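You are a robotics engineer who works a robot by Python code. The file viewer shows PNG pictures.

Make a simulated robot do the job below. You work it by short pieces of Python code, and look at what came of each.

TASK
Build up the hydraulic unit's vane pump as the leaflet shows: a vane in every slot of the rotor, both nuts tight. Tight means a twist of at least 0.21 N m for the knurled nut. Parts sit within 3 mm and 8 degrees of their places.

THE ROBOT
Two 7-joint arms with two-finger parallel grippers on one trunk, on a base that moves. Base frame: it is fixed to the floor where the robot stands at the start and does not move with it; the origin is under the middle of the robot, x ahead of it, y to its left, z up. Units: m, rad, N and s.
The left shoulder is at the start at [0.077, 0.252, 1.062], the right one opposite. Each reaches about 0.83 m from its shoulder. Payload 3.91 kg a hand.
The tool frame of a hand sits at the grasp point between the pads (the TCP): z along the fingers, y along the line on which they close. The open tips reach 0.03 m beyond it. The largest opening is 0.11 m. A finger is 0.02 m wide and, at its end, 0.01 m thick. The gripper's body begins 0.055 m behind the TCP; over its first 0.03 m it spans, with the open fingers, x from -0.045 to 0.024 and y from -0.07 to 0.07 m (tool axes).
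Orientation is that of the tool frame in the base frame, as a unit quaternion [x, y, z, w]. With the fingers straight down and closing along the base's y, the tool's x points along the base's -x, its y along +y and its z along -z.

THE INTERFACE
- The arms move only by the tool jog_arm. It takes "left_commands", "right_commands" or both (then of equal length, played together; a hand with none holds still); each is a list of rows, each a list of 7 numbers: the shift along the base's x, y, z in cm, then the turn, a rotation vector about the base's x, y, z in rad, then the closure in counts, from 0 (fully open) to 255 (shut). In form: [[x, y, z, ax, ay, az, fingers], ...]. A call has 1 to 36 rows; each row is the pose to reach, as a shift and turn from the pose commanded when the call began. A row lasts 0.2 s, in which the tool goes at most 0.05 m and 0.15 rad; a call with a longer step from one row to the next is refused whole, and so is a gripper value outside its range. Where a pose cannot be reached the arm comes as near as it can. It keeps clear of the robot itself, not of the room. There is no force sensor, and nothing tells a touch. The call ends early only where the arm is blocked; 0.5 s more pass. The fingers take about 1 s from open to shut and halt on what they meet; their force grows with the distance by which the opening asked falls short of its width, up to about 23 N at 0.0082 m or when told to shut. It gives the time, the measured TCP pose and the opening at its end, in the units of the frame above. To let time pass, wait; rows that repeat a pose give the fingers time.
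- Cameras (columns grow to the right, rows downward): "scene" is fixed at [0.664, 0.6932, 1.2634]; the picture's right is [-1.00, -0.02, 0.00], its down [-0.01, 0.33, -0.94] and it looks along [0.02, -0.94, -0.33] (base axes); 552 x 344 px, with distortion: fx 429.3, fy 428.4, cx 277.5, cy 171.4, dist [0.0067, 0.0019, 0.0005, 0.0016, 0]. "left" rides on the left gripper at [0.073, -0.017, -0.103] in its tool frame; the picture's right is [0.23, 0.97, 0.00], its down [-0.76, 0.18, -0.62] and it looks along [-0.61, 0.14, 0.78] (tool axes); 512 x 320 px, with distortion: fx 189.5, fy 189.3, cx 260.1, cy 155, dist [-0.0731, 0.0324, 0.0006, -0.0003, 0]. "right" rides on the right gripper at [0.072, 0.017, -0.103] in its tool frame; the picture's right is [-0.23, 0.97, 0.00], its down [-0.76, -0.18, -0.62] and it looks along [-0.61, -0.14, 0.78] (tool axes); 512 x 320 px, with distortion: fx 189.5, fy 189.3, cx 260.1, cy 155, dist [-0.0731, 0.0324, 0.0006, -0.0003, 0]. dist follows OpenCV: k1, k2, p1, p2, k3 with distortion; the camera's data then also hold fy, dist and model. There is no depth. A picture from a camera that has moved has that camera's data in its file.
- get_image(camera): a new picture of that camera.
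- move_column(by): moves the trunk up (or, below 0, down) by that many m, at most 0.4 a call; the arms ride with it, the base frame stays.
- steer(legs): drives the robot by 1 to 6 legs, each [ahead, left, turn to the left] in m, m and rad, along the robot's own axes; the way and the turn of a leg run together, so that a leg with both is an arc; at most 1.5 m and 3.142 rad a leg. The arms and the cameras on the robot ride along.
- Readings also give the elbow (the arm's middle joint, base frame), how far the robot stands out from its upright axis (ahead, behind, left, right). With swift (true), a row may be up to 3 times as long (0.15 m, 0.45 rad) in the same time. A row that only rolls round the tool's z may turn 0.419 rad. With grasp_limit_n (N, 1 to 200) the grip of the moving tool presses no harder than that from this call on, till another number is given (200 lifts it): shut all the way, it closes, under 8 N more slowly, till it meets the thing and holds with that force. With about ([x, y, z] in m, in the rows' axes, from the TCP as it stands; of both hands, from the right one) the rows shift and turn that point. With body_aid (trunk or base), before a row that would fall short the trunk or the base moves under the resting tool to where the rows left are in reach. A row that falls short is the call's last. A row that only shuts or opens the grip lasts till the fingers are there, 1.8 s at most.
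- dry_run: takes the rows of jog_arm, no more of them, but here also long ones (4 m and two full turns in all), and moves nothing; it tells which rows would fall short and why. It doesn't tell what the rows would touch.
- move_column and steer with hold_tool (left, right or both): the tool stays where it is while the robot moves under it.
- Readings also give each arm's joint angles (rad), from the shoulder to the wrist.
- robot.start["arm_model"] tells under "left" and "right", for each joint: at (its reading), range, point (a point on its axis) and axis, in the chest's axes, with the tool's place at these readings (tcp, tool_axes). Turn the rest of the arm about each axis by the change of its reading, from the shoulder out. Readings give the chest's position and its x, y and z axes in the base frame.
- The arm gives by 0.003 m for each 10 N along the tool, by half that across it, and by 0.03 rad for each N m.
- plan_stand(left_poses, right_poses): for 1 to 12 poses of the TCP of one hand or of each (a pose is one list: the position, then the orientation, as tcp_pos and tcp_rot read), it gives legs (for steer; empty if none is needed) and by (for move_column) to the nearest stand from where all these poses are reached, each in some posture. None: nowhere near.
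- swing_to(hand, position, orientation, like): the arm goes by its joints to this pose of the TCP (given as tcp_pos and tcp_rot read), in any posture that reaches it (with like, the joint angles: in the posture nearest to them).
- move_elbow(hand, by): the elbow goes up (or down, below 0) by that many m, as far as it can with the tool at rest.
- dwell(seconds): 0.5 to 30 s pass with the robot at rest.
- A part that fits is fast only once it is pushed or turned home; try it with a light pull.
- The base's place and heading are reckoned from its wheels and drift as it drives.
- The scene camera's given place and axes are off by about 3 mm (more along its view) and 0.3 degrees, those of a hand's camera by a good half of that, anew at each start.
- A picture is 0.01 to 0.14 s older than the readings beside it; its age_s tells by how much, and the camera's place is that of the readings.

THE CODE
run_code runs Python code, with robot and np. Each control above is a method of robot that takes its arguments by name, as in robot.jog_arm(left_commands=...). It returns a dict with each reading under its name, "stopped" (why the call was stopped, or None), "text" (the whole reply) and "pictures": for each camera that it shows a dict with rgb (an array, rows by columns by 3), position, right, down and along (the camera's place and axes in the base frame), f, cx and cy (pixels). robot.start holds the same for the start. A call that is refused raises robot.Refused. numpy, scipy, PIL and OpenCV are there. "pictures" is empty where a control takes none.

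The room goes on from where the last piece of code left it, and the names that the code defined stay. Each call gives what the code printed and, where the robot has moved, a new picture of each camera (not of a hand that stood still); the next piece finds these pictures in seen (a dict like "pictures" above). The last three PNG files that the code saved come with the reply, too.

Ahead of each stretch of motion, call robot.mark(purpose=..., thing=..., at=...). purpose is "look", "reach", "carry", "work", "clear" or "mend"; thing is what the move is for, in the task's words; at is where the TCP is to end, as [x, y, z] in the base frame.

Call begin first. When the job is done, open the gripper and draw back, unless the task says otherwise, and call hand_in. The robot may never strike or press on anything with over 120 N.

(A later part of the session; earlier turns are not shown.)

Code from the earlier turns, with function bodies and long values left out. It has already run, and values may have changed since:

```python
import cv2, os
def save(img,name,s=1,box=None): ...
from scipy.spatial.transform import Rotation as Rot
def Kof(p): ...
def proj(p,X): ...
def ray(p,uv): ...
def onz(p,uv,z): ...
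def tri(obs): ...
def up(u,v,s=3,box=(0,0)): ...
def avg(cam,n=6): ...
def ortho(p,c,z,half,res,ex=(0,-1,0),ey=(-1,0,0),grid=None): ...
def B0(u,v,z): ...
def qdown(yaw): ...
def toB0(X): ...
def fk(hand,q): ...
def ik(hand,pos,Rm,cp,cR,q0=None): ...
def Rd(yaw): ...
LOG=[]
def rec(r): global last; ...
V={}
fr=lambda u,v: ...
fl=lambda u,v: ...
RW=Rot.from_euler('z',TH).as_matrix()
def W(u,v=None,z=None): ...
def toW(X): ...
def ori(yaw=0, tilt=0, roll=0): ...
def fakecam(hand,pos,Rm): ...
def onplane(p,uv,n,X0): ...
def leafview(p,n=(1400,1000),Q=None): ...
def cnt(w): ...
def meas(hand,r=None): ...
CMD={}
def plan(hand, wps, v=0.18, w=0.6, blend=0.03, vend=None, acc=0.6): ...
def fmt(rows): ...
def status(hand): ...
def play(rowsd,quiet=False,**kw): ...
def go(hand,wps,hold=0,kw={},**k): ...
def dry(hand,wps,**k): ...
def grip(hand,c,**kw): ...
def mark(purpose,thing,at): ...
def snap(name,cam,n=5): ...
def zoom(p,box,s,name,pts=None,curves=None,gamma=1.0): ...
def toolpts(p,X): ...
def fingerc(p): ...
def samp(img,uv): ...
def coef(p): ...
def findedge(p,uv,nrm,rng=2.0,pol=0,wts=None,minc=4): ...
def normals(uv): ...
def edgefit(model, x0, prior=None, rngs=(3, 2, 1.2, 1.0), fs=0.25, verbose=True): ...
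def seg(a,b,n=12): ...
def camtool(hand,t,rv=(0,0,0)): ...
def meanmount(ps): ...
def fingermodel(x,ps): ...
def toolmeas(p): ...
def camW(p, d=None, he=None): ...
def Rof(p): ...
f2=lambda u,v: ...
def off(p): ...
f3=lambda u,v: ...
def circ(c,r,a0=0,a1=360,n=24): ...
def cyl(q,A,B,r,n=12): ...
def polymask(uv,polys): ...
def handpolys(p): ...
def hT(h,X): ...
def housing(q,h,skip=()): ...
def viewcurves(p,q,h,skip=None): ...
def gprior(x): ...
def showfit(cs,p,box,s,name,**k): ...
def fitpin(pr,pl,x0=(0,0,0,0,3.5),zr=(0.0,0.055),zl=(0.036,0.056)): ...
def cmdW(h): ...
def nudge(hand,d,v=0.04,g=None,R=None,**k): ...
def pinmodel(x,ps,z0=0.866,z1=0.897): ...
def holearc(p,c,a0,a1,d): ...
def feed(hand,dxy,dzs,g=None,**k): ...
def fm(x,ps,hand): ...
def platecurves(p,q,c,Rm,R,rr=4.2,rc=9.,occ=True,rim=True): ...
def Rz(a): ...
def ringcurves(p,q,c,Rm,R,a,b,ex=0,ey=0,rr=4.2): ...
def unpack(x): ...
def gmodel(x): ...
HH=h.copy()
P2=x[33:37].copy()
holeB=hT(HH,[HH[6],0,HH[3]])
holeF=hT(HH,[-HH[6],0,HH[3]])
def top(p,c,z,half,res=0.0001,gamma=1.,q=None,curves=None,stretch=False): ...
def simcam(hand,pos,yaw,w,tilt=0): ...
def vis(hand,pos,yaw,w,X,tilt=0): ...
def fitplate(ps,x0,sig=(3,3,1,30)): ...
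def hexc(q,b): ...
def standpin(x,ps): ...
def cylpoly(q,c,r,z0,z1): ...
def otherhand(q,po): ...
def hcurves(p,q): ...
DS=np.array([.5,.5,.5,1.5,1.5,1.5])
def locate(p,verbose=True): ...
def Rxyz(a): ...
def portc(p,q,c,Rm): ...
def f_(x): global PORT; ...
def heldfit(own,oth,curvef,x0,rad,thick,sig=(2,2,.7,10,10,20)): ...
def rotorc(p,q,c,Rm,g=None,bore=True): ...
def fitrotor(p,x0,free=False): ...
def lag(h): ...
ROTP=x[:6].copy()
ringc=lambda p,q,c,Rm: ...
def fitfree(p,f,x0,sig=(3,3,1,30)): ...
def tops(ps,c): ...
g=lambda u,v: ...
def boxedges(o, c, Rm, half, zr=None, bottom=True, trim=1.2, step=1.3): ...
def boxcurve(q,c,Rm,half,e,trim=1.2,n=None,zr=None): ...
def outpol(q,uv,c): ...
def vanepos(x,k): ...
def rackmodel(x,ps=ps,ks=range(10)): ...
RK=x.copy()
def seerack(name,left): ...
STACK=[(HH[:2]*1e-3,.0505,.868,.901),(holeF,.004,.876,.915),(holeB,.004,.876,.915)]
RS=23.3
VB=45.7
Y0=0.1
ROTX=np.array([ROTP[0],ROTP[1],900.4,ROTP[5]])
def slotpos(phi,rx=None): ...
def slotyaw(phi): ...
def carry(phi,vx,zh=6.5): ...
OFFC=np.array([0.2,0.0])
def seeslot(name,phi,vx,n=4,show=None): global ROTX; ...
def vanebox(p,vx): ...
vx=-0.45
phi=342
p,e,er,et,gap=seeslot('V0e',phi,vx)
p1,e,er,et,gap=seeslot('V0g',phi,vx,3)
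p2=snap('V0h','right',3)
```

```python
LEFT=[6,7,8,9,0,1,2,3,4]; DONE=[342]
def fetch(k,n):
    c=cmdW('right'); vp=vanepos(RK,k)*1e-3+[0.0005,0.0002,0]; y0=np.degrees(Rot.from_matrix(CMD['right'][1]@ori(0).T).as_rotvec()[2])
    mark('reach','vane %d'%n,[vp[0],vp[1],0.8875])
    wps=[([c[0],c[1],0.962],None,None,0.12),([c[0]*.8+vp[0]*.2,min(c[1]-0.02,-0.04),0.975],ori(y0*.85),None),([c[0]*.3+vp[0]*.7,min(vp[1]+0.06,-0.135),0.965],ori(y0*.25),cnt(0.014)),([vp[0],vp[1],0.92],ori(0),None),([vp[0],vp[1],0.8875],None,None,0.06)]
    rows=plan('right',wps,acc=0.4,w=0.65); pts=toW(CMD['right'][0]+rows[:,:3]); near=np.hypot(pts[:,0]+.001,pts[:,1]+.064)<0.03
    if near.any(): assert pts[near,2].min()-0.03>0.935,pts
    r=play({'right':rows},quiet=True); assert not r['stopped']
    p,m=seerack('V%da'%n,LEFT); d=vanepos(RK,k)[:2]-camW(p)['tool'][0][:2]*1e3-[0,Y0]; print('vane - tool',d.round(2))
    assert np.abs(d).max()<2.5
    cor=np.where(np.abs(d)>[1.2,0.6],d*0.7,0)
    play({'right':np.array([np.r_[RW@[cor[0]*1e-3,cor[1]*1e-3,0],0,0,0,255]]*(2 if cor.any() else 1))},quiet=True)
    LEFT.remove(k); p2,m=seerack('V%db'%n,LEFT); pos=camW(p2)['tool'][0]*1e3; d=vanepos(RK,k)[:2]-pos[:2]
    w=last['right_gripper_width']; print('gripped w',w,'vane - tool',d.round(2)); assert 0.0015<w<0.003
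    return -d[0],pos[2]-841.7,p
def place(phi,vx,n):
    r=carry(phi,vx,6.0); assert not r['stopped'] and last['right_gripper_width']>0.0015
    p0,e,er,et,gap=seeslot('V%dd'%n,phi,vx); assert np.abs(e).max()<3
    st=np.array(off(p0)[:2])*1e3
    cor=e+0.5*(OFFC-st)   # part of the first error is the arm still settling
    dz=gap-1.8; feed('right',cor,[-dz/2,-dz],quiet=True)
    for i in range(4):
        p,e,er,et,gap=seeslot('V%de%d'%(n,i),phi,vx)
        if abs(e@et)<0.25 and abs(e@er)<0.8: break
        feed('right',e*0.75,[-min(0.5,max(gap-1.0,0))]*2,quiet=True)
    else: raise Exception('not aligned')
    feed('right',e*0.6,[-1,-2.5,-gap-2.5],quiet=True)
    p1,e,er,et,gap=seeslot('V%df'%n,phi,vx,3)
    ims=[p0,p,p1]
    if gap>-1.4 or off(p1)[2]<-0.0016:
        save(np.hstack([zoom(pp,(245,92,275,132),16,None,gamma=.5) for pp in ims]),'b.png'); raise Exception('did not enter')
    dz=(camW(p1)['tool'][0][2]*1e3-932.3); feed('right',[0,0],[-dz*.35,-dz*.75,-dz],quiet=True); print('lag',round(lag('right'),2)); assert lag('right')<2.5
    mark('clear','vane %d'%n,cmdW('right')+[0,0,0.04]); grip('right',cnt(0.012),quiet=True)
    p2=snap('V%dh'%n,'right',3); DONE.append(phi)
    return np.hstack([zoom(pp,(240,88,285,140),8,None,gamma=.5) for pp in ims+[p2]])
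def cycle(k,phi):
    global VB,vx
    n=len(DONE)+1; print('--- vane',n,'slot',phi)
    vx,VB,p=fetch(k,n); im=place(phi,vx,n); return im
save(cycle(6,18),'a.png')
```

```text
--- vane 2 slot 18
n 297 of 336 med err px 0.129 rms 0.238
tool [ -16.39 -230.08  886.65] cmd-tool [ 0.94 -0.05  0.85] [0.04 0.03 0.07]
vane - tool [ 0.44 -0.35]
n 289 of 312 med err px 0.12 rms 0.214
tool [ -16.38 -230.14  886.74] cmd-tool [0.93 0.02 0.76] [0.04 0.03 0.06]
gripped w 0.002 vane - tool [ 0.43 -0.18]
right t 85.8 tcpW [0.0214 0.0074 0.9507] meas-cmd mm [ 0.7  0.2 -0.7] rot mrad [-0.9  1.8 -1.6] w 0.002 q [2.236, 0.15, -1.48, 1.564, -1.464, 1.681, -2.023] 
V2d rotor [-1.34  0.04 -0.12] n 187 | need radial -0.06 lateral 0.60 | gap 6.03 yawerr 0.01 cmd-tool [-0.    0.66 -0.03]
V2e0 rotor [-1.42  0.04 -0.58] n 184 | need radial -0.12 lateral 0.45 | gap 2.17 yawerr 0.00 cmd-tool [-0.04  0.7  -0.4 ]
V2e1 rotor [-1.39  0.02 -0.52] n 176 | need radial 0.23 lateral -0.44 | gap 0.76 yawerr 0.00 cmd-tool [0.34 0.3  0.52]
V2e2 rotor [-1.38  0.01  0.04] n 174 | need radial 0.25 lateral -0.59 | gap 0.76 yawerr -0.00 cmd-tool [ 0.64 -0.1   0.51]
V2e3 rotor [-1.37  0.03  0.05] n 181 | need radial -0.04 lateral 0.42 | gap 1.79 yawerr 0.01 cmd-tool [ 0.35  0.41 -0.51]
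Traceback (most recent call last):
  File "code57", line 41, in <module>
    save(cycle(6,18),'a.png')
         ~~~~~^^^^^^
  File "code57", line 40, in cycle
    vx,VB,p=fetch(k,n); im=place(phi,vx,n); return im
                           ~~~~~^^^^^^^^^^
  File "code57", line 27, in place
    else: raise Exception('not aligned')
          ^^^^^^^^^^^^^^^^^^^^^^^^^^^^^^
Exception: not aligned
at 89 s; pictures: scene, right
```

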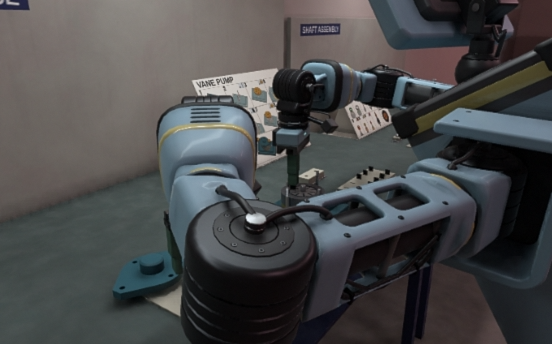

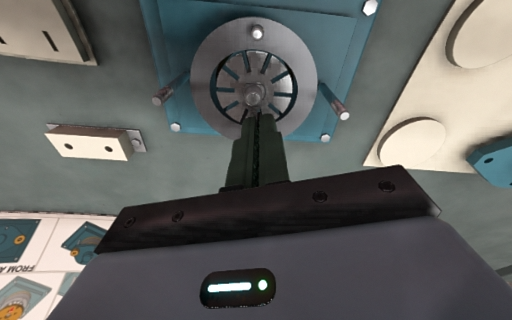

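```python
phi=18
p,e,er,et,gap=seeslot('V2x',phi,vx)
names=['V2d','V2e0','V2e1','V2e2','V2e3','V2x']
for nme in names:
    p=V[nme]; print(nme,'cmd',(toW(p['cmd'][0])*1e3).round(2),'tool',(camW(p)['tool'][0]*1e3).round(2),'q',p['q'],'chest',(toW(p['chest'][0])*1e3).round(1),np.degrees(np.arcsin(-p['chest'][1][2,0])).round(3))
def jac(hand,q,chest):
    pos,Rm,pts=fk(hand,q); J=[]
    for i in range(7):
        d=np.zeros(7); d[i]=1e-4; J.append((fk(hand,q+d)[0]-pos)/1e-4)
    return (np.array(J)@chest[1].T)@RW
print(jac('right',p['q'],p['chest']).round(3))
for r in LOG[-7:]: print(r['t'],r['right_tcp_pos'],r['right_elbow'],r['right_joint angles'])
```

```text
V2x rotor [-1.45  0.04 -0.67] n 179 | need radial -0.12 lateral 0.41 | gap 0.74 yawerr 0.01 cmd-tool [0.29 0.67 0.03]
V2d cmd [ 20.74   7.2  951.44] tool [ 20.75   6.53 951.47] q [ 2.236  0.15  -1.48   1.564 -1.464  1.681 -2.023] chest [-401.7  -21.  1076.4] 31.978
V2e0 cmd [ 20.6    7.42 947.21] tool [ 20.64   6.72 947.61] q [ 2.231  0.15  -1.484  1.566 -1.47   1.676 -2.023] chest [-401.6  -21.1 1076.4] 31.978
V2e1 cmd [ 20.41   7.71 946.71] tool [ 20.07   7.41 946.2 ] q [ 2.229  0.148 -1.485  1.567 -1.471  1.674 -2.019] chest [-401.7  -21.  1076.4] 31.978
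V2e2 cmd [ 20.68   7.45 946.71] tool [ 20.03   7.55 946.2 ] q [ 2.229  0.148 -1.485  1.567 -1.471  1.674 -2.019] chest [-401.7  -21.  1076.4] 31.978
V2e3 cmd [ 20.99   7.09 946.71] tool [ 20.64   6.67 947.23] q [ 2.231  0.152 -1.484  1.566 -1.47   1.676 -2.023] chest [-401.6  -21.1 1076.4] 31.978
V2x cmd [ 20.86   7.37 946.21] tool [ 20.57   6.71 946.19] q [ 2.229  0.152 -1.485  1.567 -1.471  1.674 -2.021] chest [-401.6  -21.1 1076.4] 31.978
[[ 0.12   0.001  0.405]
 [ 0.279 -0.389  0.028]
 [-0.011  0.158  0.333]
 [-0.282  0.053 -0.027]
 [-0.187  0.026  0.   ]
 [-0.026 -0.188  0.   ]
 [-0.     0.    -0.   ]]
82.4 [0.4862, -0.388, 0.8875] [0.2228, -0.549, 1.0667] [2.108, 0.885, -1.518, 2.107, -1.56, 1.607, -1.908]
85.8 [0.6504, -0.2136, 0.9507] [0.4252, -0.4201, 1.1057] [2.236, 0.15, -1.48, 1.564, -1.464, 1.681, -2.023]
86.5 [0.6508, -0.213, 0.9482] [0.4239, -0.421, 1.1044] [2.231, 0.15, -1.484, 1.566, -1.47, 1.676, -2.023]
87.0 [0.6485, -0.2127, 0.9453] [0.4233, -0.4178, 1.1034] [2.229, 0.148, -1.485, 1.567, -1.471, 1.674, -2.019]
87.5 [0.6484, -0.2126, 0.9454] [0.4233, -0.4178, 1.1034] [2.229, 0.148, -1.485, 1.567, -1.471, 1.674, -2.019]
88.0 [0.6495, -0.2129, 0.9474] [0.4215, -0.4211, 1.1022] [2.231, 0.152, -1.484, 1.566, -1.47, 1.676, -2.023]
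88.5 [0.6494, -0.2127, 0.9456] [0.4249, -0.419, 1.0994] [2.229, 0.152, -1.485, 1.567, -1.471, 1.674, -2.021]
at 89 s; pictures: none, as the robot has not moved
```

```python
def wristrow(hand,e,L=0.19,tipz=0.046):
    # shift the held part's tip by e (mm, bench frame) by turning about the wrist centre
    d=np.r_[e,0]*1e-3; a=np.cross([0,0,-1.],d)/(L+tipz); return RW@(d*L/(L+tipz)),RW@a
def feedw(hand,e,dzs,**k):
    s,a=wristrow(hand,e); return play({hand:np.array([np.r_[s+[0,0,dz*1e-3],a,CMD[hand][2]] for dz in dzs])},**k)
feedw('right',(e@et)*et,[0,-0.7,-2,-3.3])
p1,e,er,et,gap=seeslot('V2f',phi,vx,3)
save(np.hstack([zoom(pp,(245,92,275,132),16,None,gamma=.5) for pp in (V['V2x'],p1)]),'b.png')
```

```text
right t 89.7 tcpW [0.0201 0.0074 0.942 ] meas-cmd mm [-0.7 -0.3 -0.9] rot mrad [-2.6  1.3 -1.6] w 0.002 q [2.222, 0.15, -1.491, 1.569, -1.477, 1.669, -2.021] 
V2f rotor [-1.41 -0.04  0.31] n 174 | need radial 0.01 lateral -0.13 | gap -3.03 yawerr 0.00 cmd-tool [0.4  0.58 0.5 ]
at 90 s; pictures: scene, right, b.png
```

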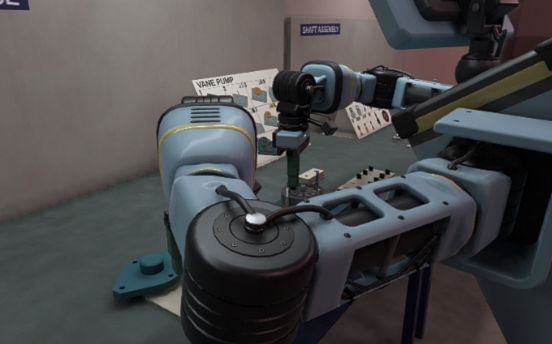

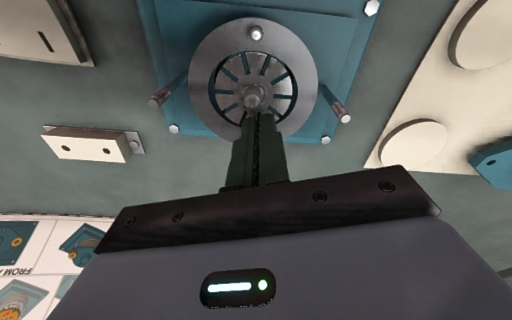

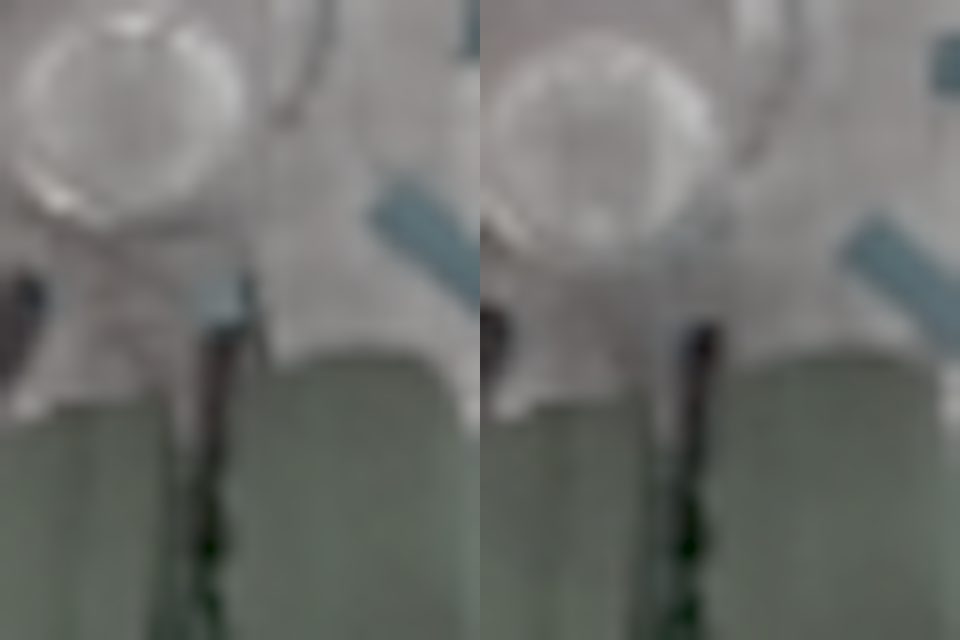

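```python
def finish(phi,n,p1):
    dz=(camW(p1)['tool'][0][2]*1e3-932.3); feed('right',[0,0],[-dz*.35,-dz*.75,-dz],quiet=True); l=lag('right'); assert l<2.5,l
    mark('clear','vane %d'%n,cmdW('right')+[0,0,0.04]); grip('right',cnt(0.012),quiet=True)
    p2=snap('V%dh'%n,'right',3); DONE.append(phi); return p2
OFFC=np.array([0.3,0.15])
def place(phi,vx,n):
    r=carry(phi,vx,4.5); assert not r['stopped'] and last['right_gripper_width']>0.0015
    p0,e,er,et,gap=seeslot('V%dd'%n,phi,vx); assert np.abs(e).max()<2.5
    cor=lambda:(e@et)*et+(0.6*(e@er)*er if abs(e@er)>0.4 else 0)
    dz=max(gap-1.3,0); feedw('right',cor(),[-dz*.55,-dz],quiet=True)
    p,e,er,et,gap=seeslot('V%de'%n,phi,vx); assert abs(e@et)<1.3 and abs(e@er)<1.2
    feedw('right',cor() if abs(e@et)>0.12 else e*0,[0 if abs(e@et)>0.3 else -0.3,-gap*.8,-gap-1.2,-gap-2.6],quiet=True)
    p1,e,er,et,gap=seeslot('V%df'%n,phi,vx,3)
    ims=[p0,p,p1]
    if gap>-1.4 or off(p1)[2]<-0.0016:
        save(np.hstack([zoom(pp,(245,92,275,132),16,None,gamma=.5) for pp in ims]),'b.png'); raise Exception('did not enter')
    p2=finish(phi,n,p1)
    return np.hstack([zoom(pp,(240,88,285,140),8,None,gamma=.5) for pp in ims+[p2]])
p2=finish(18,2,p1); zoom(p2,(215,45,305,145),7,'c.png',gamma=.6)
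save(cycle(7,54),'a.png')
```

```text
--- vane 3 slot 54
n 285 of 312 med err px 0.144 rms 0.263
tool [ -17.12 -270.93  886.75] cmd-tool [1.72 0.76 0.75] [0.04 0.04 0.07]
vane - tool [1.22 0.46]
n 269 of 288 med err px 0.172 rms 0.237
tool [ -16.22 -270.29  886.85] cmd-tool [1.66 0.13 0.65] [0.05 0.05 0.09]
gripped w 0.0019 vane - tool [ 0.31 -0.07]
right t 98.8 tcpW [0.0125 0.0174 0.9488] meas-cmd mm [ 0.  -1.3 -1.3] rot mrad [ 1.5  4.2 -2.7] w 0.0019 q [2.206, 0.122, -1.452, 1.566, -1.489, 1.698, -2.618] 
V3d rotor [-1.28  0.16  0.39] n 184 | need radial 0.54 lateral -0.06 | gap 4.20 yawerr -0.10 cmd-tool [0.31 0.41 0.3 ]
V3e rotor [-1.25  0.15  0.85] n 184 | need radial -0.08 lateral 0.76 | gap 1.68 yawerr -0.11 cmd-tool [-0.56  0.55 -0.07]
V3f rotor [-1.24  0.29  0.99] n 173 | need radial -0.19 lateral -0.04 | gap -2.47 yawerr -0.15 cmd-tool [-0.53  0.15 -0.2 ]
at 102 s; pictures: scene, right, c.png, a.png
```

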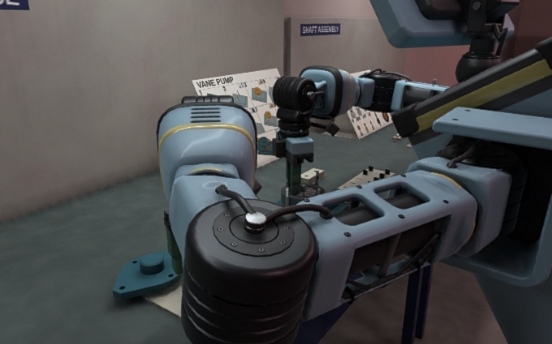

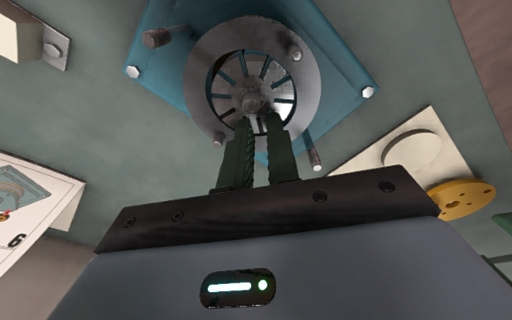

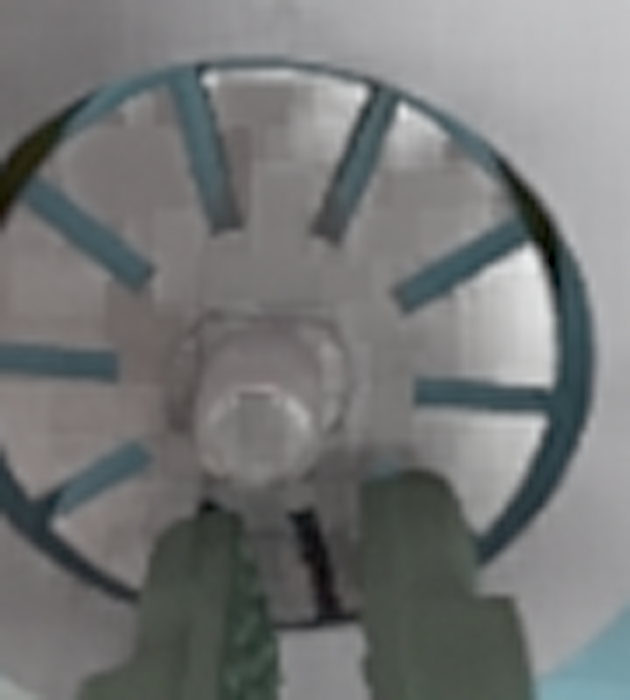

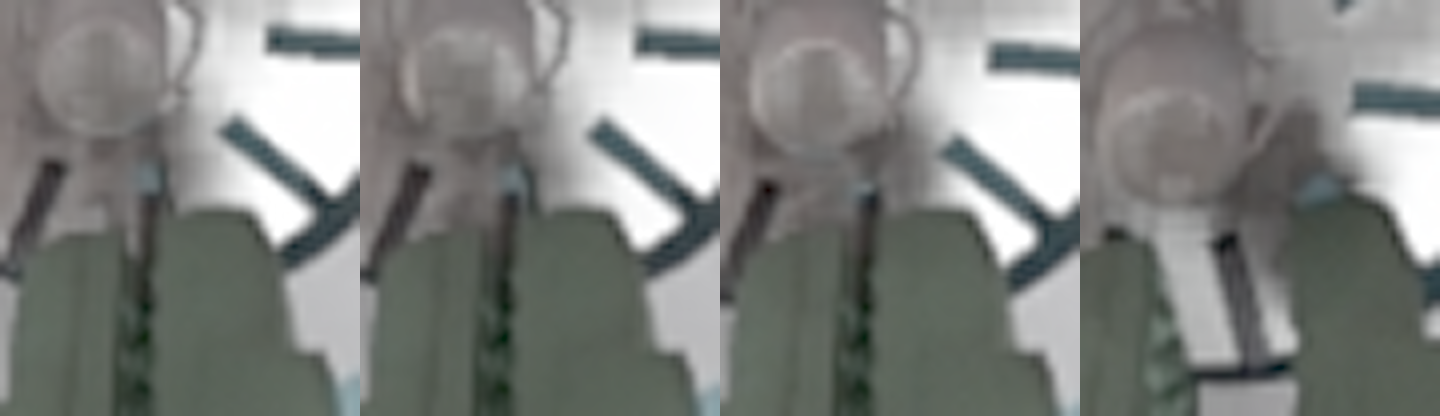

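```python
a=cycle(8,90); save(a,'a.png')
b=cycle(9,126); save(np.vstack([a,b]),'a.png')
```

```text
--- vane 4 slot 90
n 238 of 288 med err px 0.153 rms 0.271
tool [ -16.19 -310.79  886.54] cmd-tool [0.82 0.57 0.96] [0.04 0.04 0.1 ]
vane - tool [0.32 0.27]
n 224 of 264 med err px 0.149 rms 0.271
tool [ -16.09 -310.7   886.49] cmd-tool [0.72 0.49 1.01] [0.04 0.04 0.11]
gripped w 0.002 vane - tool [0.22 0.29]
right t 110.2 tcpW [-0.0023  0.0248  0.9496] meas-cmd mm [-1.2  0.8 -0.1] rot mrad [-0.8  2.7  0.8] w 0.002 q [2.309, 0.119, -1.571, 1.602, -1.388, 1.587, -0.08] 
V4d rotor [-1.16 -0.08  5.08] n 41 | need radial -0.82 lateral 0.22 | gap 4.10 yawerr -0.02 cmd-tool [ 0.08 -0.31  0.4 ]
V4e rotor [-1.23 -0.14  4.91] n 41 | need radial 0.02 lateral -0.02 | gap 1.68 yawerr -0.00 cmd-tool [0.2  0.19 0.03]
V4f rotor [-1.17 -0.23  8.46] n 34 | need radial -0.36 lateral -0.04 | gap -3.32 yawerr -0.19 cmd-tool [ 0.26 -0.1   0.75]
--- vane 5 slot 126
n 151 of 240 med err px 0.099 rms 0.216
tool [ -16.11 -350.63  886.07] cmd-tool [0.79 0.37 1.43] [0.04 0.03 0.08]
vane - tool [0.29 0.07]
n 139 of 216 med err px 0.097 rms 0.187
tool [ -16.06 -350.66  886.02] cmd-tool [0.74 0.4  1.48] [0.04 0.03 0.07]
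gripped w 0.0021 vane - tool [0.24 0.2 ]
right t 122.2 tcpW [-0.0159  0.0187  0.9498] meas-cmd mm [-1.  -0.1  0.6] rot mrad [-3.6  2.6 -0.1] w 0.0021 q [2.304, 0.14, -1.55, 1.665, -1.391, 1.6, -0.667] 
V5d rotor [-1.38  0.06  0.12] n 44 | need radial 0.37 lateral -0.05 | gap 5.14 yawerr 0.46 cmd-tool [ 0.05 -0.04 -0.64]
V5e rotor [-1.36  0.03 -0.61] n 38 | need radial 0.30 lateral -0.14 | gap 0.33 yawerr 0.54 cmd-tool [0.12 0.   0.33]
V5f rotor [-1.41  0.05  0.72] n 33 | need radial 0.40 lateral -0.09 | gap -1.91 yawerr 0.44 cmd-tool [ 0.23  0.14 -0.36]
at 125 s; pictures: scene, right, a.png
```

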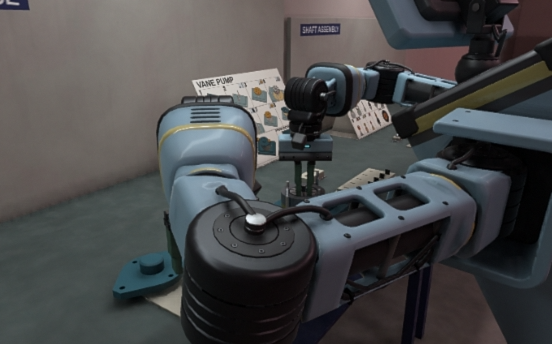

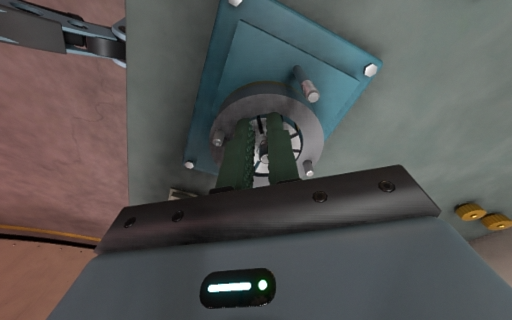

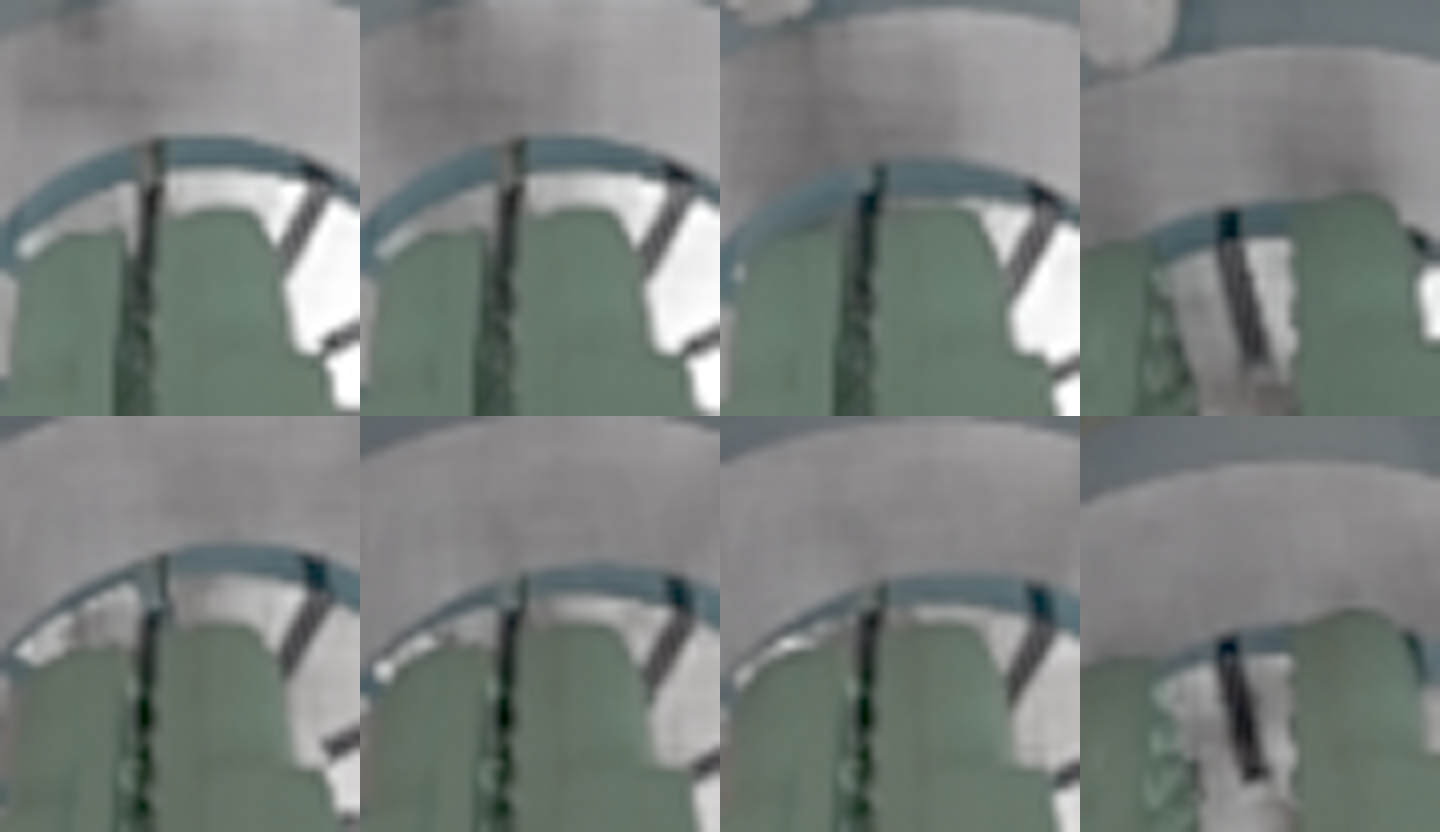

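```python
import inspect
RMEAN=np.array([-1.31,0.1,0.2])
def seeslot(name,phi,vx,n=4):
    global ROTX
    p=snap(name,'right',n); q=camW(p); pos,Rt=q['tool']
    own=[cv2.convexHull(np.float32(proj(q,pos+np.array([[a,b,z] for a in(-.008,.008) for b in(-.002,.002) for z in(.02,.047)])@Rt.T)))[:,0]]
    posts=[cylpoly(q,holeF,.004,.9,.915),cylpoly(q,holeB,.004,.9,.915),cylpoly(q,HH[:2]*1e-3,.0065,.9,.915)]+[cylpoly(q,hT(HH,[0,s*64,0]),.004,.9,.931) for s in(-1,1)]
    p['occ']=own+[cylpoly(q,*s) for s in STACK]; locate(p,False); p['occ']=own+posts; p.pop('pm',None)
    def m(x):
        q=camW(p,x[3:9]); return hcurves(p,q)+rotorc(p,q,np.r_[x[:2],900.4]*1e-3,Rz(x[2]*1e-3),bore=False)
    x0=np.r_[RMEAN,p['d']]
    x=edgefit(m,x0,lambda x:np.r_[(x[:3]-x0[:3])/[.12,.12,3],x[3:]/DS],rngs=(1.5,1.2,1),verbose=False); p['d']=x[3:9]; ROTX=np.array([x[0],x[1],900.4,x[2]])
    nrot=sum(o[2].sum() for (a,b,c),o in zip(m(x),edgefit.ob) if 'name' not in c)
    pos,Rt=camW(p)['tool']; tip=pos*1e3+Rt@[vx,Y0,VB]; e=slotpos(phi)-tip[:2]
    a=np.radians(phi)+x[2]*1e-3; er=np.array([np.cos(a),np.sin(a)]); et=np.array([-er[1],er[0]])
    dy=np.degrees((np.arctan2(Rt[1,0],Rt[0,0])-a+np.pi/2)%np.pi-np.pi/2)
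    print(name,'rotor',x[:3].round(2),'n',nrot,'| need radial %.2f lateral %.2f | gap %.2f yawerr %.2f'%(e@er,e@et,tip[2]-900.4,dy),'cmd-tool',(off(p)*1e3).round(2))
    return p,e,er,et,tip[2]-900.4
a=cycle(0,162); save(a,'a.png')
b=cycle(1,198); save(np.vstack([a,b]),'a.png')
```

```text
--- vane 6 slot 162
n 188 of 240 med err px 0.123 rms 0.19
tool [ -66.53 -190.56  886.92] cmd-tool [1.08 0.43 0.58] [0.09 0.06 0.14]
vane - tool [0.58 0.13]
n 179 of 216 med err px 0.116 rms 0.161
tool [ -66.54 -190.48  887.01] cmd-tool [1.08 0.35 0.49] [0.09 0.06 0.13]
gripped w 0.0022 vane - tool [0.58 0.15]
right t 132.1 tcpW [-0.0242  0.0077  0.9495] meas-cmd mm [-0.3  0.2 -0.7] rot mrad [-3.7 -2.5  1. ] w 0.0022 q [2.272, 0.176, -1.52, 1.733, -1.419, 1.625, -1.255] 
V6d rotor [-1.35  0.11  2.02] n 46 | need radial 0.22 lateral -0.06 | gap 4.60 yawerr 0.00 cmd-tool [ 0.23  0.14 -0.09]
V6e rotor [-1.34  0.11  1.96] n 40 | need radial 0.34 lateral -0.23 | gap 0.63 yawerr -0.01 cmd-tool [0.11 0.37 0.57]
V6f rotor [-1.35  0.15  1.42] n 34 | need radial 0.47 lateral -0.21 | gap -1.88 yawerr 0.02 cmd-tool [ 0.03  0.53 -0.15]
--- vane 7 slot 198
n 184 of 216 med err px 0.137 rms 0.187
tool [ -66.15 -230.08  887.23] cmd-tool [ 0.74 -0.09  0.27] [0.08 0.06 0.11]
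vane - tool [ 0.24 -0.39]
n 172 of 192 med err px 0.15 rms 0.197
tool [ -66.13 -230.17  887.01] cmd-tool [ 0.71 -0.01  0.49] [0.09 0.09 0.14]
gripped w 0.002 vane - tool [ 0.21 -0.21]
right t 142.1 tcpW [-0.0246 -0.0071  0.9495] meas-cmd mm [-1.2  0.  -0.7] rot mrad [-5.4  1.8 -2.3] w 0.002 q [2.248, 0.215, -1.496, 1.765, -1.431, 1.653, -1.887] 
V7d rotor [-1.35  0.11  1.89] n 43 | need radial -0.05 lateral -0.09 | gap 4.38 yawerr -0.14 cmd-tool [0.21 0.15 0.12]
V7e rotor [-1.32  0.08  0.15] n 41 | need radial -0.02 lateral -0.27 | gap 1.75 yawerr -0.04 cmd-tool [ 0.14  0.32 -0.33]
V7f rotor [-1.3   0.15 -0.23] n 31 | need radial -0.16 lateral 0.27 | gap -3.13 yawerr -0.02 cmd-tool [ 0.37 -0.04  0.2 ]
at 146 s; pictures: scene, right, a.png
```

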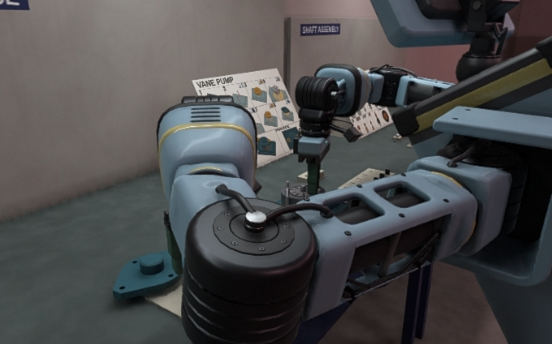

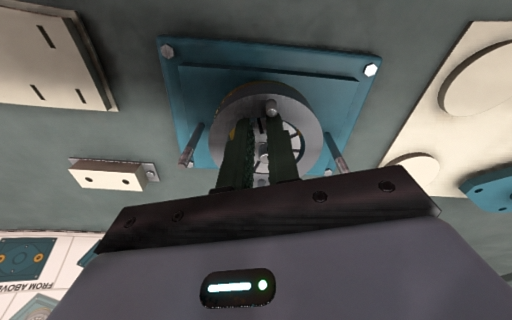

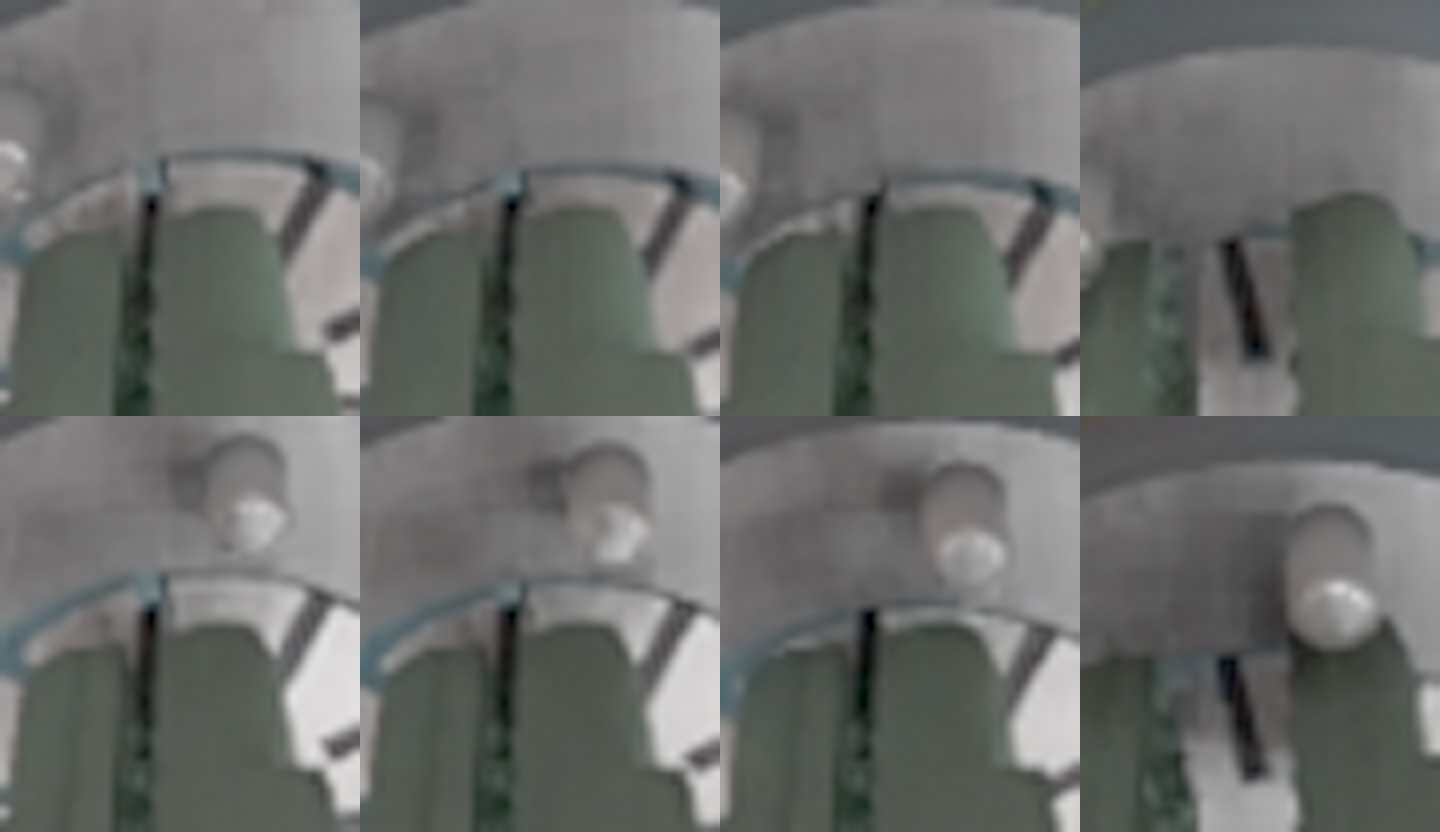

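```python
a=cycle(2,234); save(a,'a.png')
b=cycle(3,270); save(np.vstack([a,b]),'a.png')
```

```text
--- vane 8 slot 234
n 167 of 192 med err px 0.079 rms 0.219
tool [ -65.9  -270.71  886.22] cmd-tool [0.53 0.49 1.28] [0.03 0.04 0.05]
vane - tool [0.03 0.19]
n 153 of 168 med err px 0.084 rms 0.183
tool [ -65.93 -270.72  886.24] cmd-tool [0.56 0.5  1.26] [0.04 0.05 0.05]
gripped w 0.0019 vane - tool [0.06 0.3 ]
right t 152.7 tcpW [-0.015  -0.0193  0.948 ] meas-cmd mm [-0.4 -0.7 -1.4] rot mrad [-2.8  0.  -6.1] w 0.0019 q [2.243, 0.246, -1.473, 1.768, -1.44, 1.674, -2.536] 
V8d rotor [-1.45  0.17 -0.04] n 41 | need radial -0.34 lateral 0.15 | gap 4.54 yawerr -0.29 cmd-tool [ 0.75  0.27 -0.04]
V8e rotor [-1.38  0.15  0.49] n 38 | need radial -0.16 lateral 0.28 | gap 0.99 yawerr -0.32 cmd-tool [0.74 0.03 0.27]
V8f rotor [-1.38  0.17  0.42] n 36 | need radial -0.56 lateral -0.32 | gap -2.69 yawerr -0.32 cmd-tool [0.66 0.58 0.36]
--- vane 9 slot 270
n 140 of 168 med err px 0.072 rms 0.19
tool [ -66.25 -310.66  886.05] cmd-tool [0.92 0.39 1.45] [0.04 0.04 0.06]
vane - tool [0.42 0.09]
n 126 of 144 med err px 0.059 rms 0.152
tool [ -66.16 -310.48  886.01] cmd-tool [0.83 0.21 1.49] [0.04 0.05 0.05]
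gripped w 0.0023 vane - tool [0.33 0.01]
right t 164.3 tcpW [-0.001  -0.0231  0.9484] meas-cmd mm [ 0.2 -0.5 -0.8] rot mrad [-1.8  0.9 -0.4] w 0.0023 q [2.344, 0.257, -1.604, 1.728, -1.361, 1.562, -0.093] 
V9d rotor [-1.26 -0.02  1.46] n 185 | need radial 0.00 lateral 0.36 | gap 4.05 yawerr -0.09 cmd-tool [0.4  0.18 0.45]
V9e rotor [-1.29 -0.02  1.08] n 182 | need radial -0.07 lateral 0.38 | gap 1.15 yawerr 0.01 cmd-tool [0.75 0.22 0.6 ]
V9f rotor [-1.27 -0.02  0.77] n 175 | need radial 0.53 lateral -0.27 | gap -1.75 yawerr -0.01 cmd-tool [ 0.41 -0.31 -0.25]
at 168 s; pictures: scene, right, a.png
```

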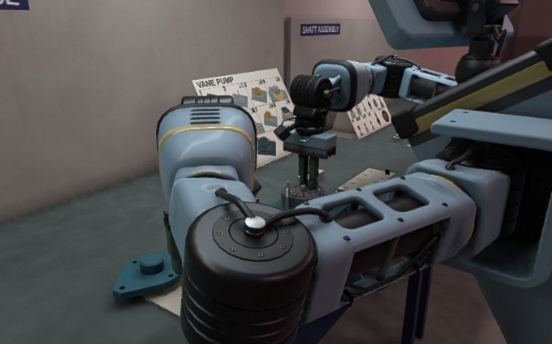

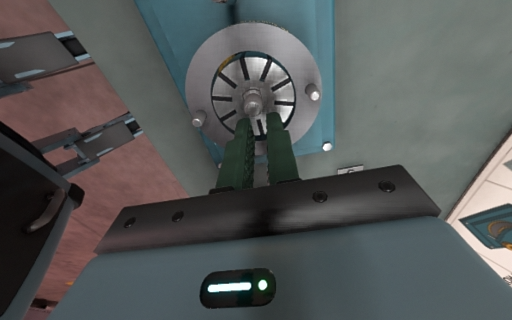

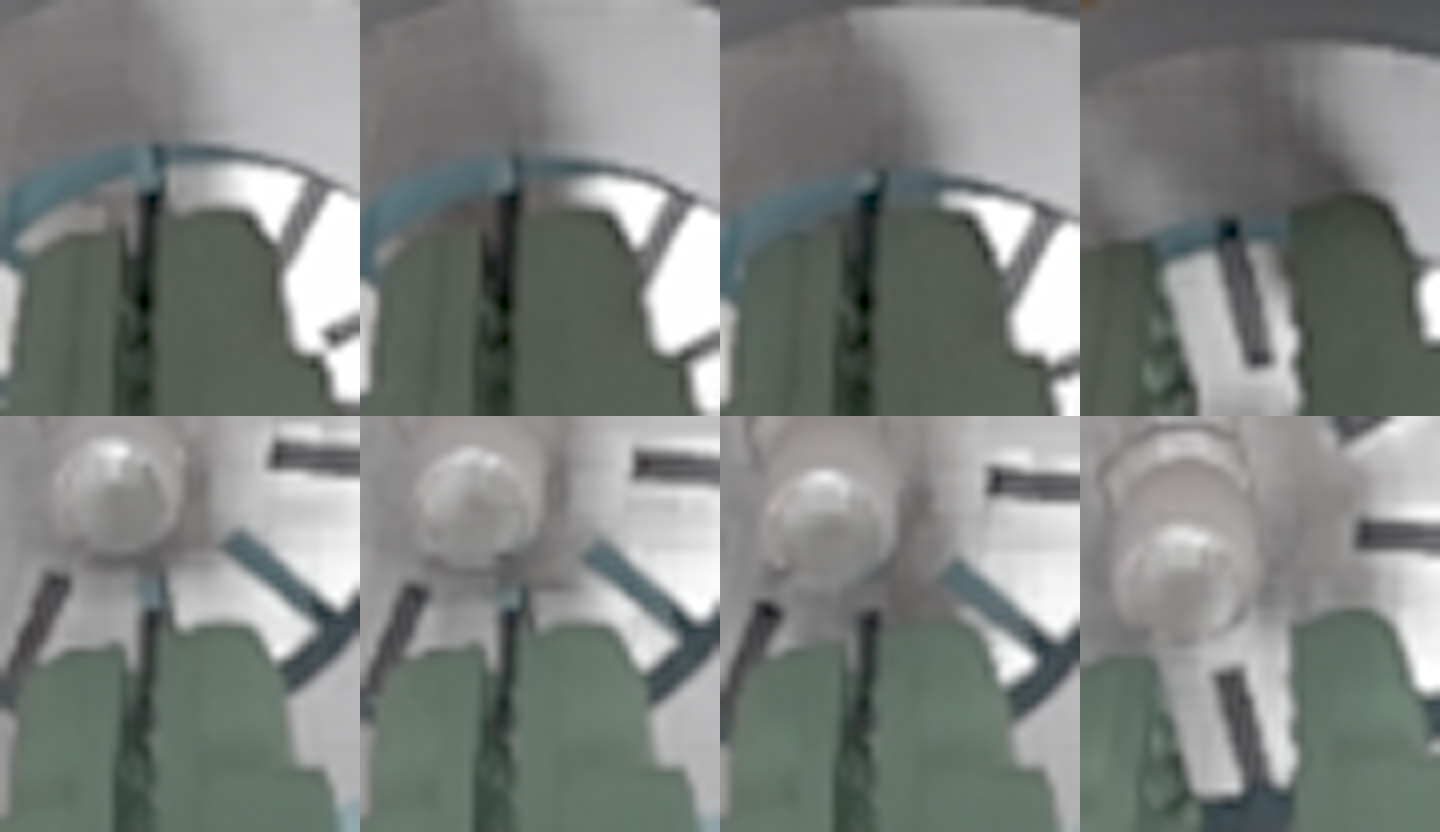

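```python
a=cycle(4,306); save(a,'a.png')
ims=[]
for nme in ('V10d','V10h'):
    p=V[nme]
    if 'd' not in p: p['occ']=[cylpoly(camW(p),*s) for s in STACK]; locate(p)
    ims.append(top(p,HH[:2]*1e-3,0.9004,0.04,0.0001,gamma=.7))
save(np.hstack(ims),'b.png')
```

```text
--- vane 10 slot 306
n 89 of 144 med err px 0.037 rms 0.153
tool [ -66.42 -350.56  887.17] cmd-tool [1.13 0.25 0.33] [0.06 0.04 0.09]
vane - tool [ 0.63 -0.05]
n 79 of 120 med err px 0.043 rms 0.079
tool [ -66.3  -350.62  887.09] cmd-tool [1.01 0.31 0.41] [0.06 0.09 0.1 ]
gripped w 0.002 vane - tool [0.51 0.11]
right t 175.9 tcpW [ 0.0113 -0.0192  0.9488] meas-cmd mm [-1.1 -0.8 -1.5] rot mrad [ 0.3  2.  -0.9] w 0.002 q [2.313, 0.234, -1.571, 1.665, -1.389, 1.599, -0.754] 
V10d rotor [-1.31  0.16  3.58] n 183 | need radial 0.16 lateral 0.18 | gap 3.62 yawerr -0.22 cmd-tool [ 0.53 -0.22  0.88]
V10e rotor [-1.27  0.15  3.06] n 181 | need radial 0.09 lateral 0.24 | gap 1.59 yawerr -0.18 cmd-tool [ 0.63 -0.05  0.6 ]
V10f rotor [-1.26  0.16  2.5 ] n 175 | need radial 0.10 lateral 0.20 | gap -2.28 yawerr -0.15 cmd-tool [0.76 0.01 0.28]
n 94 of 264 med err px 0.159 rms 0.289
V10h d [ 0.4  -0.42  0.29 -0.81 -0.48  0.23] tool [ 11.81 -18.33 932.24] cmd-tool [0.82 0.18 0.34] sd [0.12 0.1  0.09]
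at 179 s; pictures: scene, right, a.png, b.png
```

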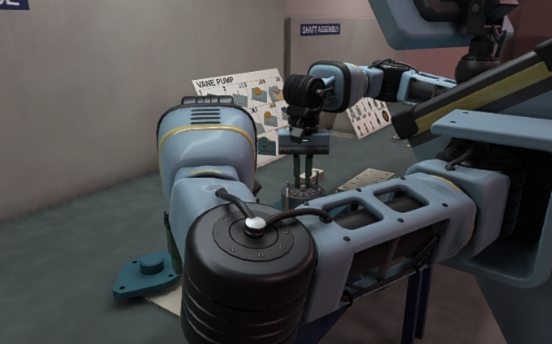

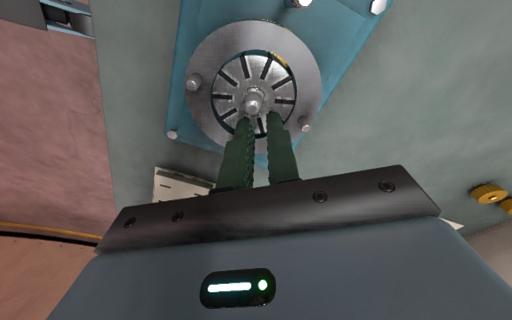

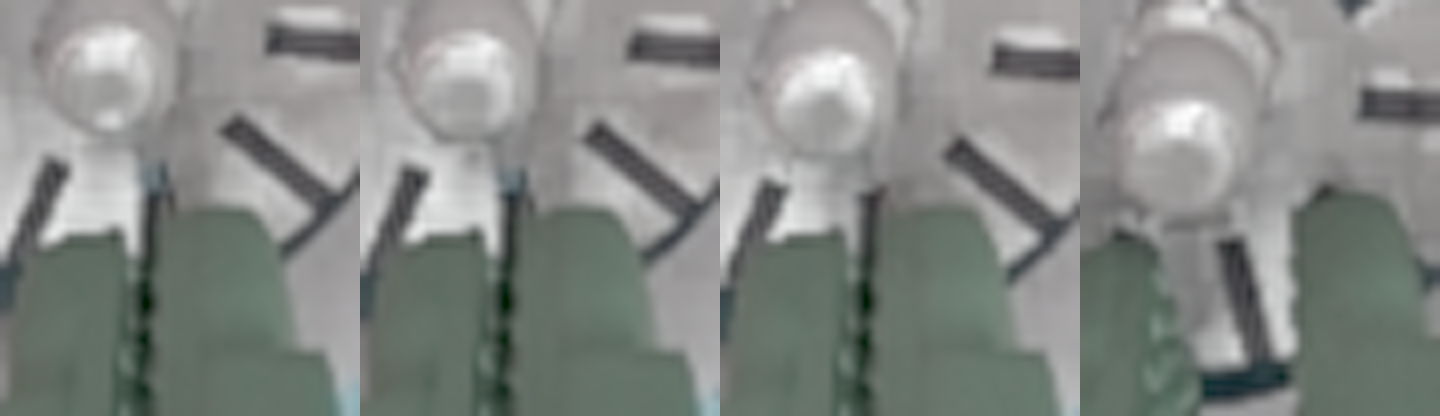

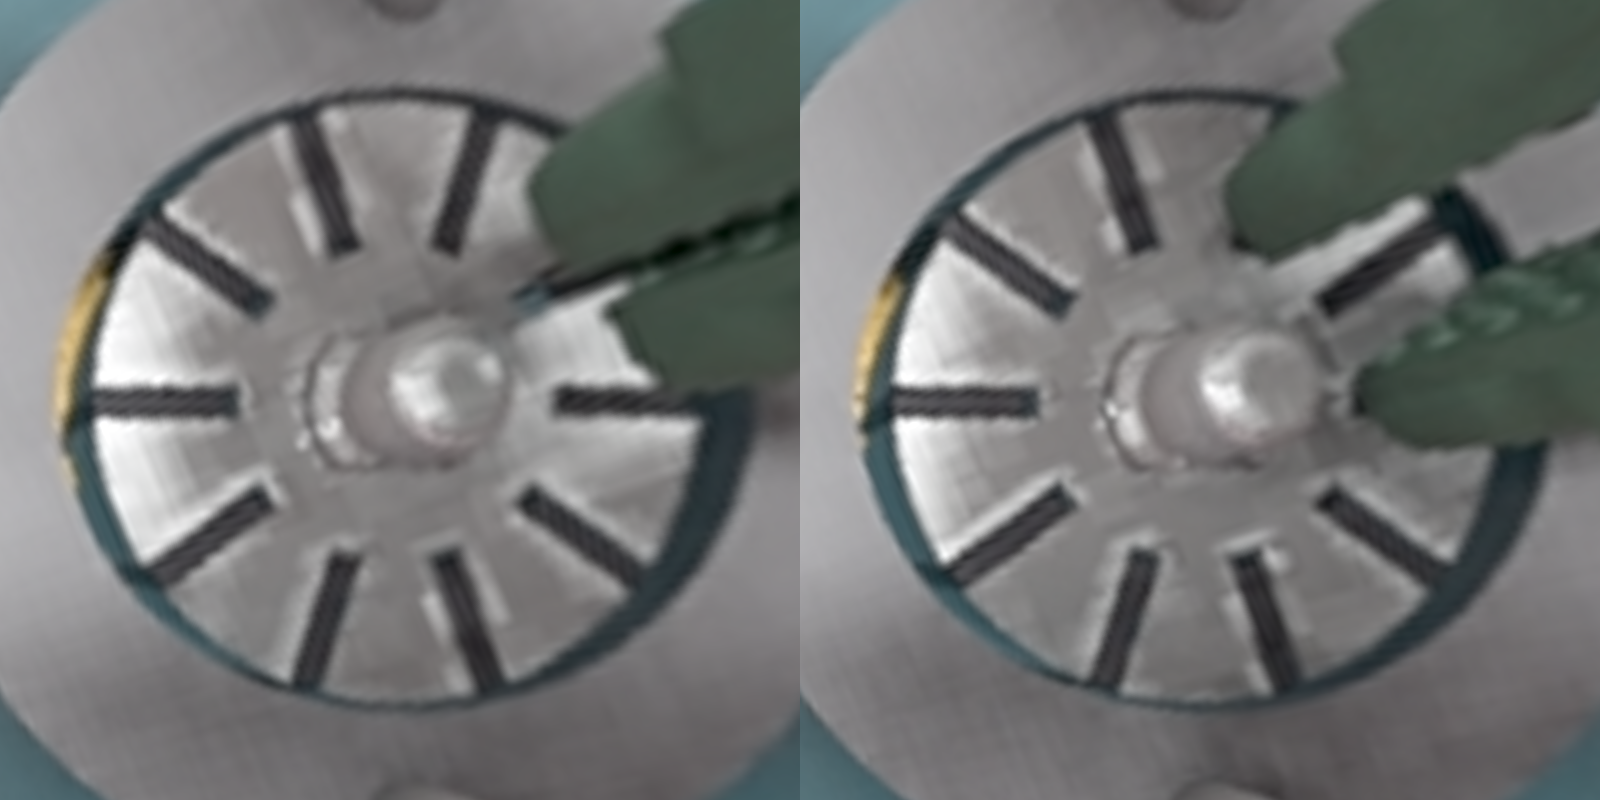

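```python
L32=snap('L32','left',4); x,m,rel=fitfree(L32,portc,P2)
c=cmdW('right')
rr=plan('right',[([c[0],c[1],0.975],None,None,0.12),([0.005,-0.09,0.99],ori(-25),cnt(0.03)),([0.0,-0.21,1.0],ori(18),cnt(0.055))],acc=0.4)
cl_=cmdW('left'); tg=cl_+[rel[0]*1e-3,rel[1]*1e-3,(rel[2]+37)*1e-3]
rl=plan('left',[(tg,None,0,0.05)],acc=0.4)
mark('reach','second port plate',tg-[0,0,.015])
play({'right':rr,'left':rl})
R33=snap('R33','right');L33=snap('L33','left',4); x,m,rel=fitfree(L33,portc,x)
R33['occ']=[cylpoly(camW(R33),*s) for s in STACK]; locate(R33)
for c in (holeF,holeB): print(tops([R33],c)-[*(c[:2]*1e3),0,0],tops([V['V10d'],V['V9d'],V['V2d']],c)-[*(c[:2]*1e3),0,0])
save(np.hstack([top(R33,HH[:2]*1e-3,0.9004,0.055,0.00014,gamma=.7),cv2.resize(zoom(R33,(380,50,500,170),6,None),(785,785))]),'a.png')
```

```text
n 157 of 176 med err px 0.124 rms 0.184
[-62.477  349.7452 860.5064  -0.0031] in tool [ -0.1094  -0.4016 -83.8689]
right t 182.6 tcpW [-0.0007 -0.21    0.9991] meas-cmd mm [-0.7 -0.  -0.9] rot mrad [-1.8  3.6 -0.8] w 0.0541 q [2.297, 0.771, -1.396, 1.963, -1.342, 1.794, -2.22] 
left t 182.6 tcpW [-0.063   0.3488  0.8968] meas-cmd mm [-1.9 -0.7 -1.3] rot mrad [-2.2  1.8 -3.2] w 0.11 q [2.039, 1.368, -1.401, 2.192, 1.604, -1.646, 0.377] 
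n 152 of 176 med err px 0.145 rms 0.205
[-61.3398 349.1571 860.5174   1.785 ] in tool [  0.5157   0.0567 -36.8541]
n 127 of 264 med err px 0.12 rms 0.223
R33 d [ 0.01  0.03  0.44  0.25 -0.63  1.65] tool [  -0.45 -209.89  999.4 ] cmd-tool [ 0.45 -0.11  0.6 ] sd [0.16 0.12 0.21]
[  0.0274  -0.3464 914.4      2.6895] [  0.2337  -0.6201 914.2019   3.345 ]
[ -0.0131  -0.4617 914.4      2.8236] [ -0.1485  -0.0683 914.3981   2.8394]
at 183 s; pictures: scene, right, left, a.png
```

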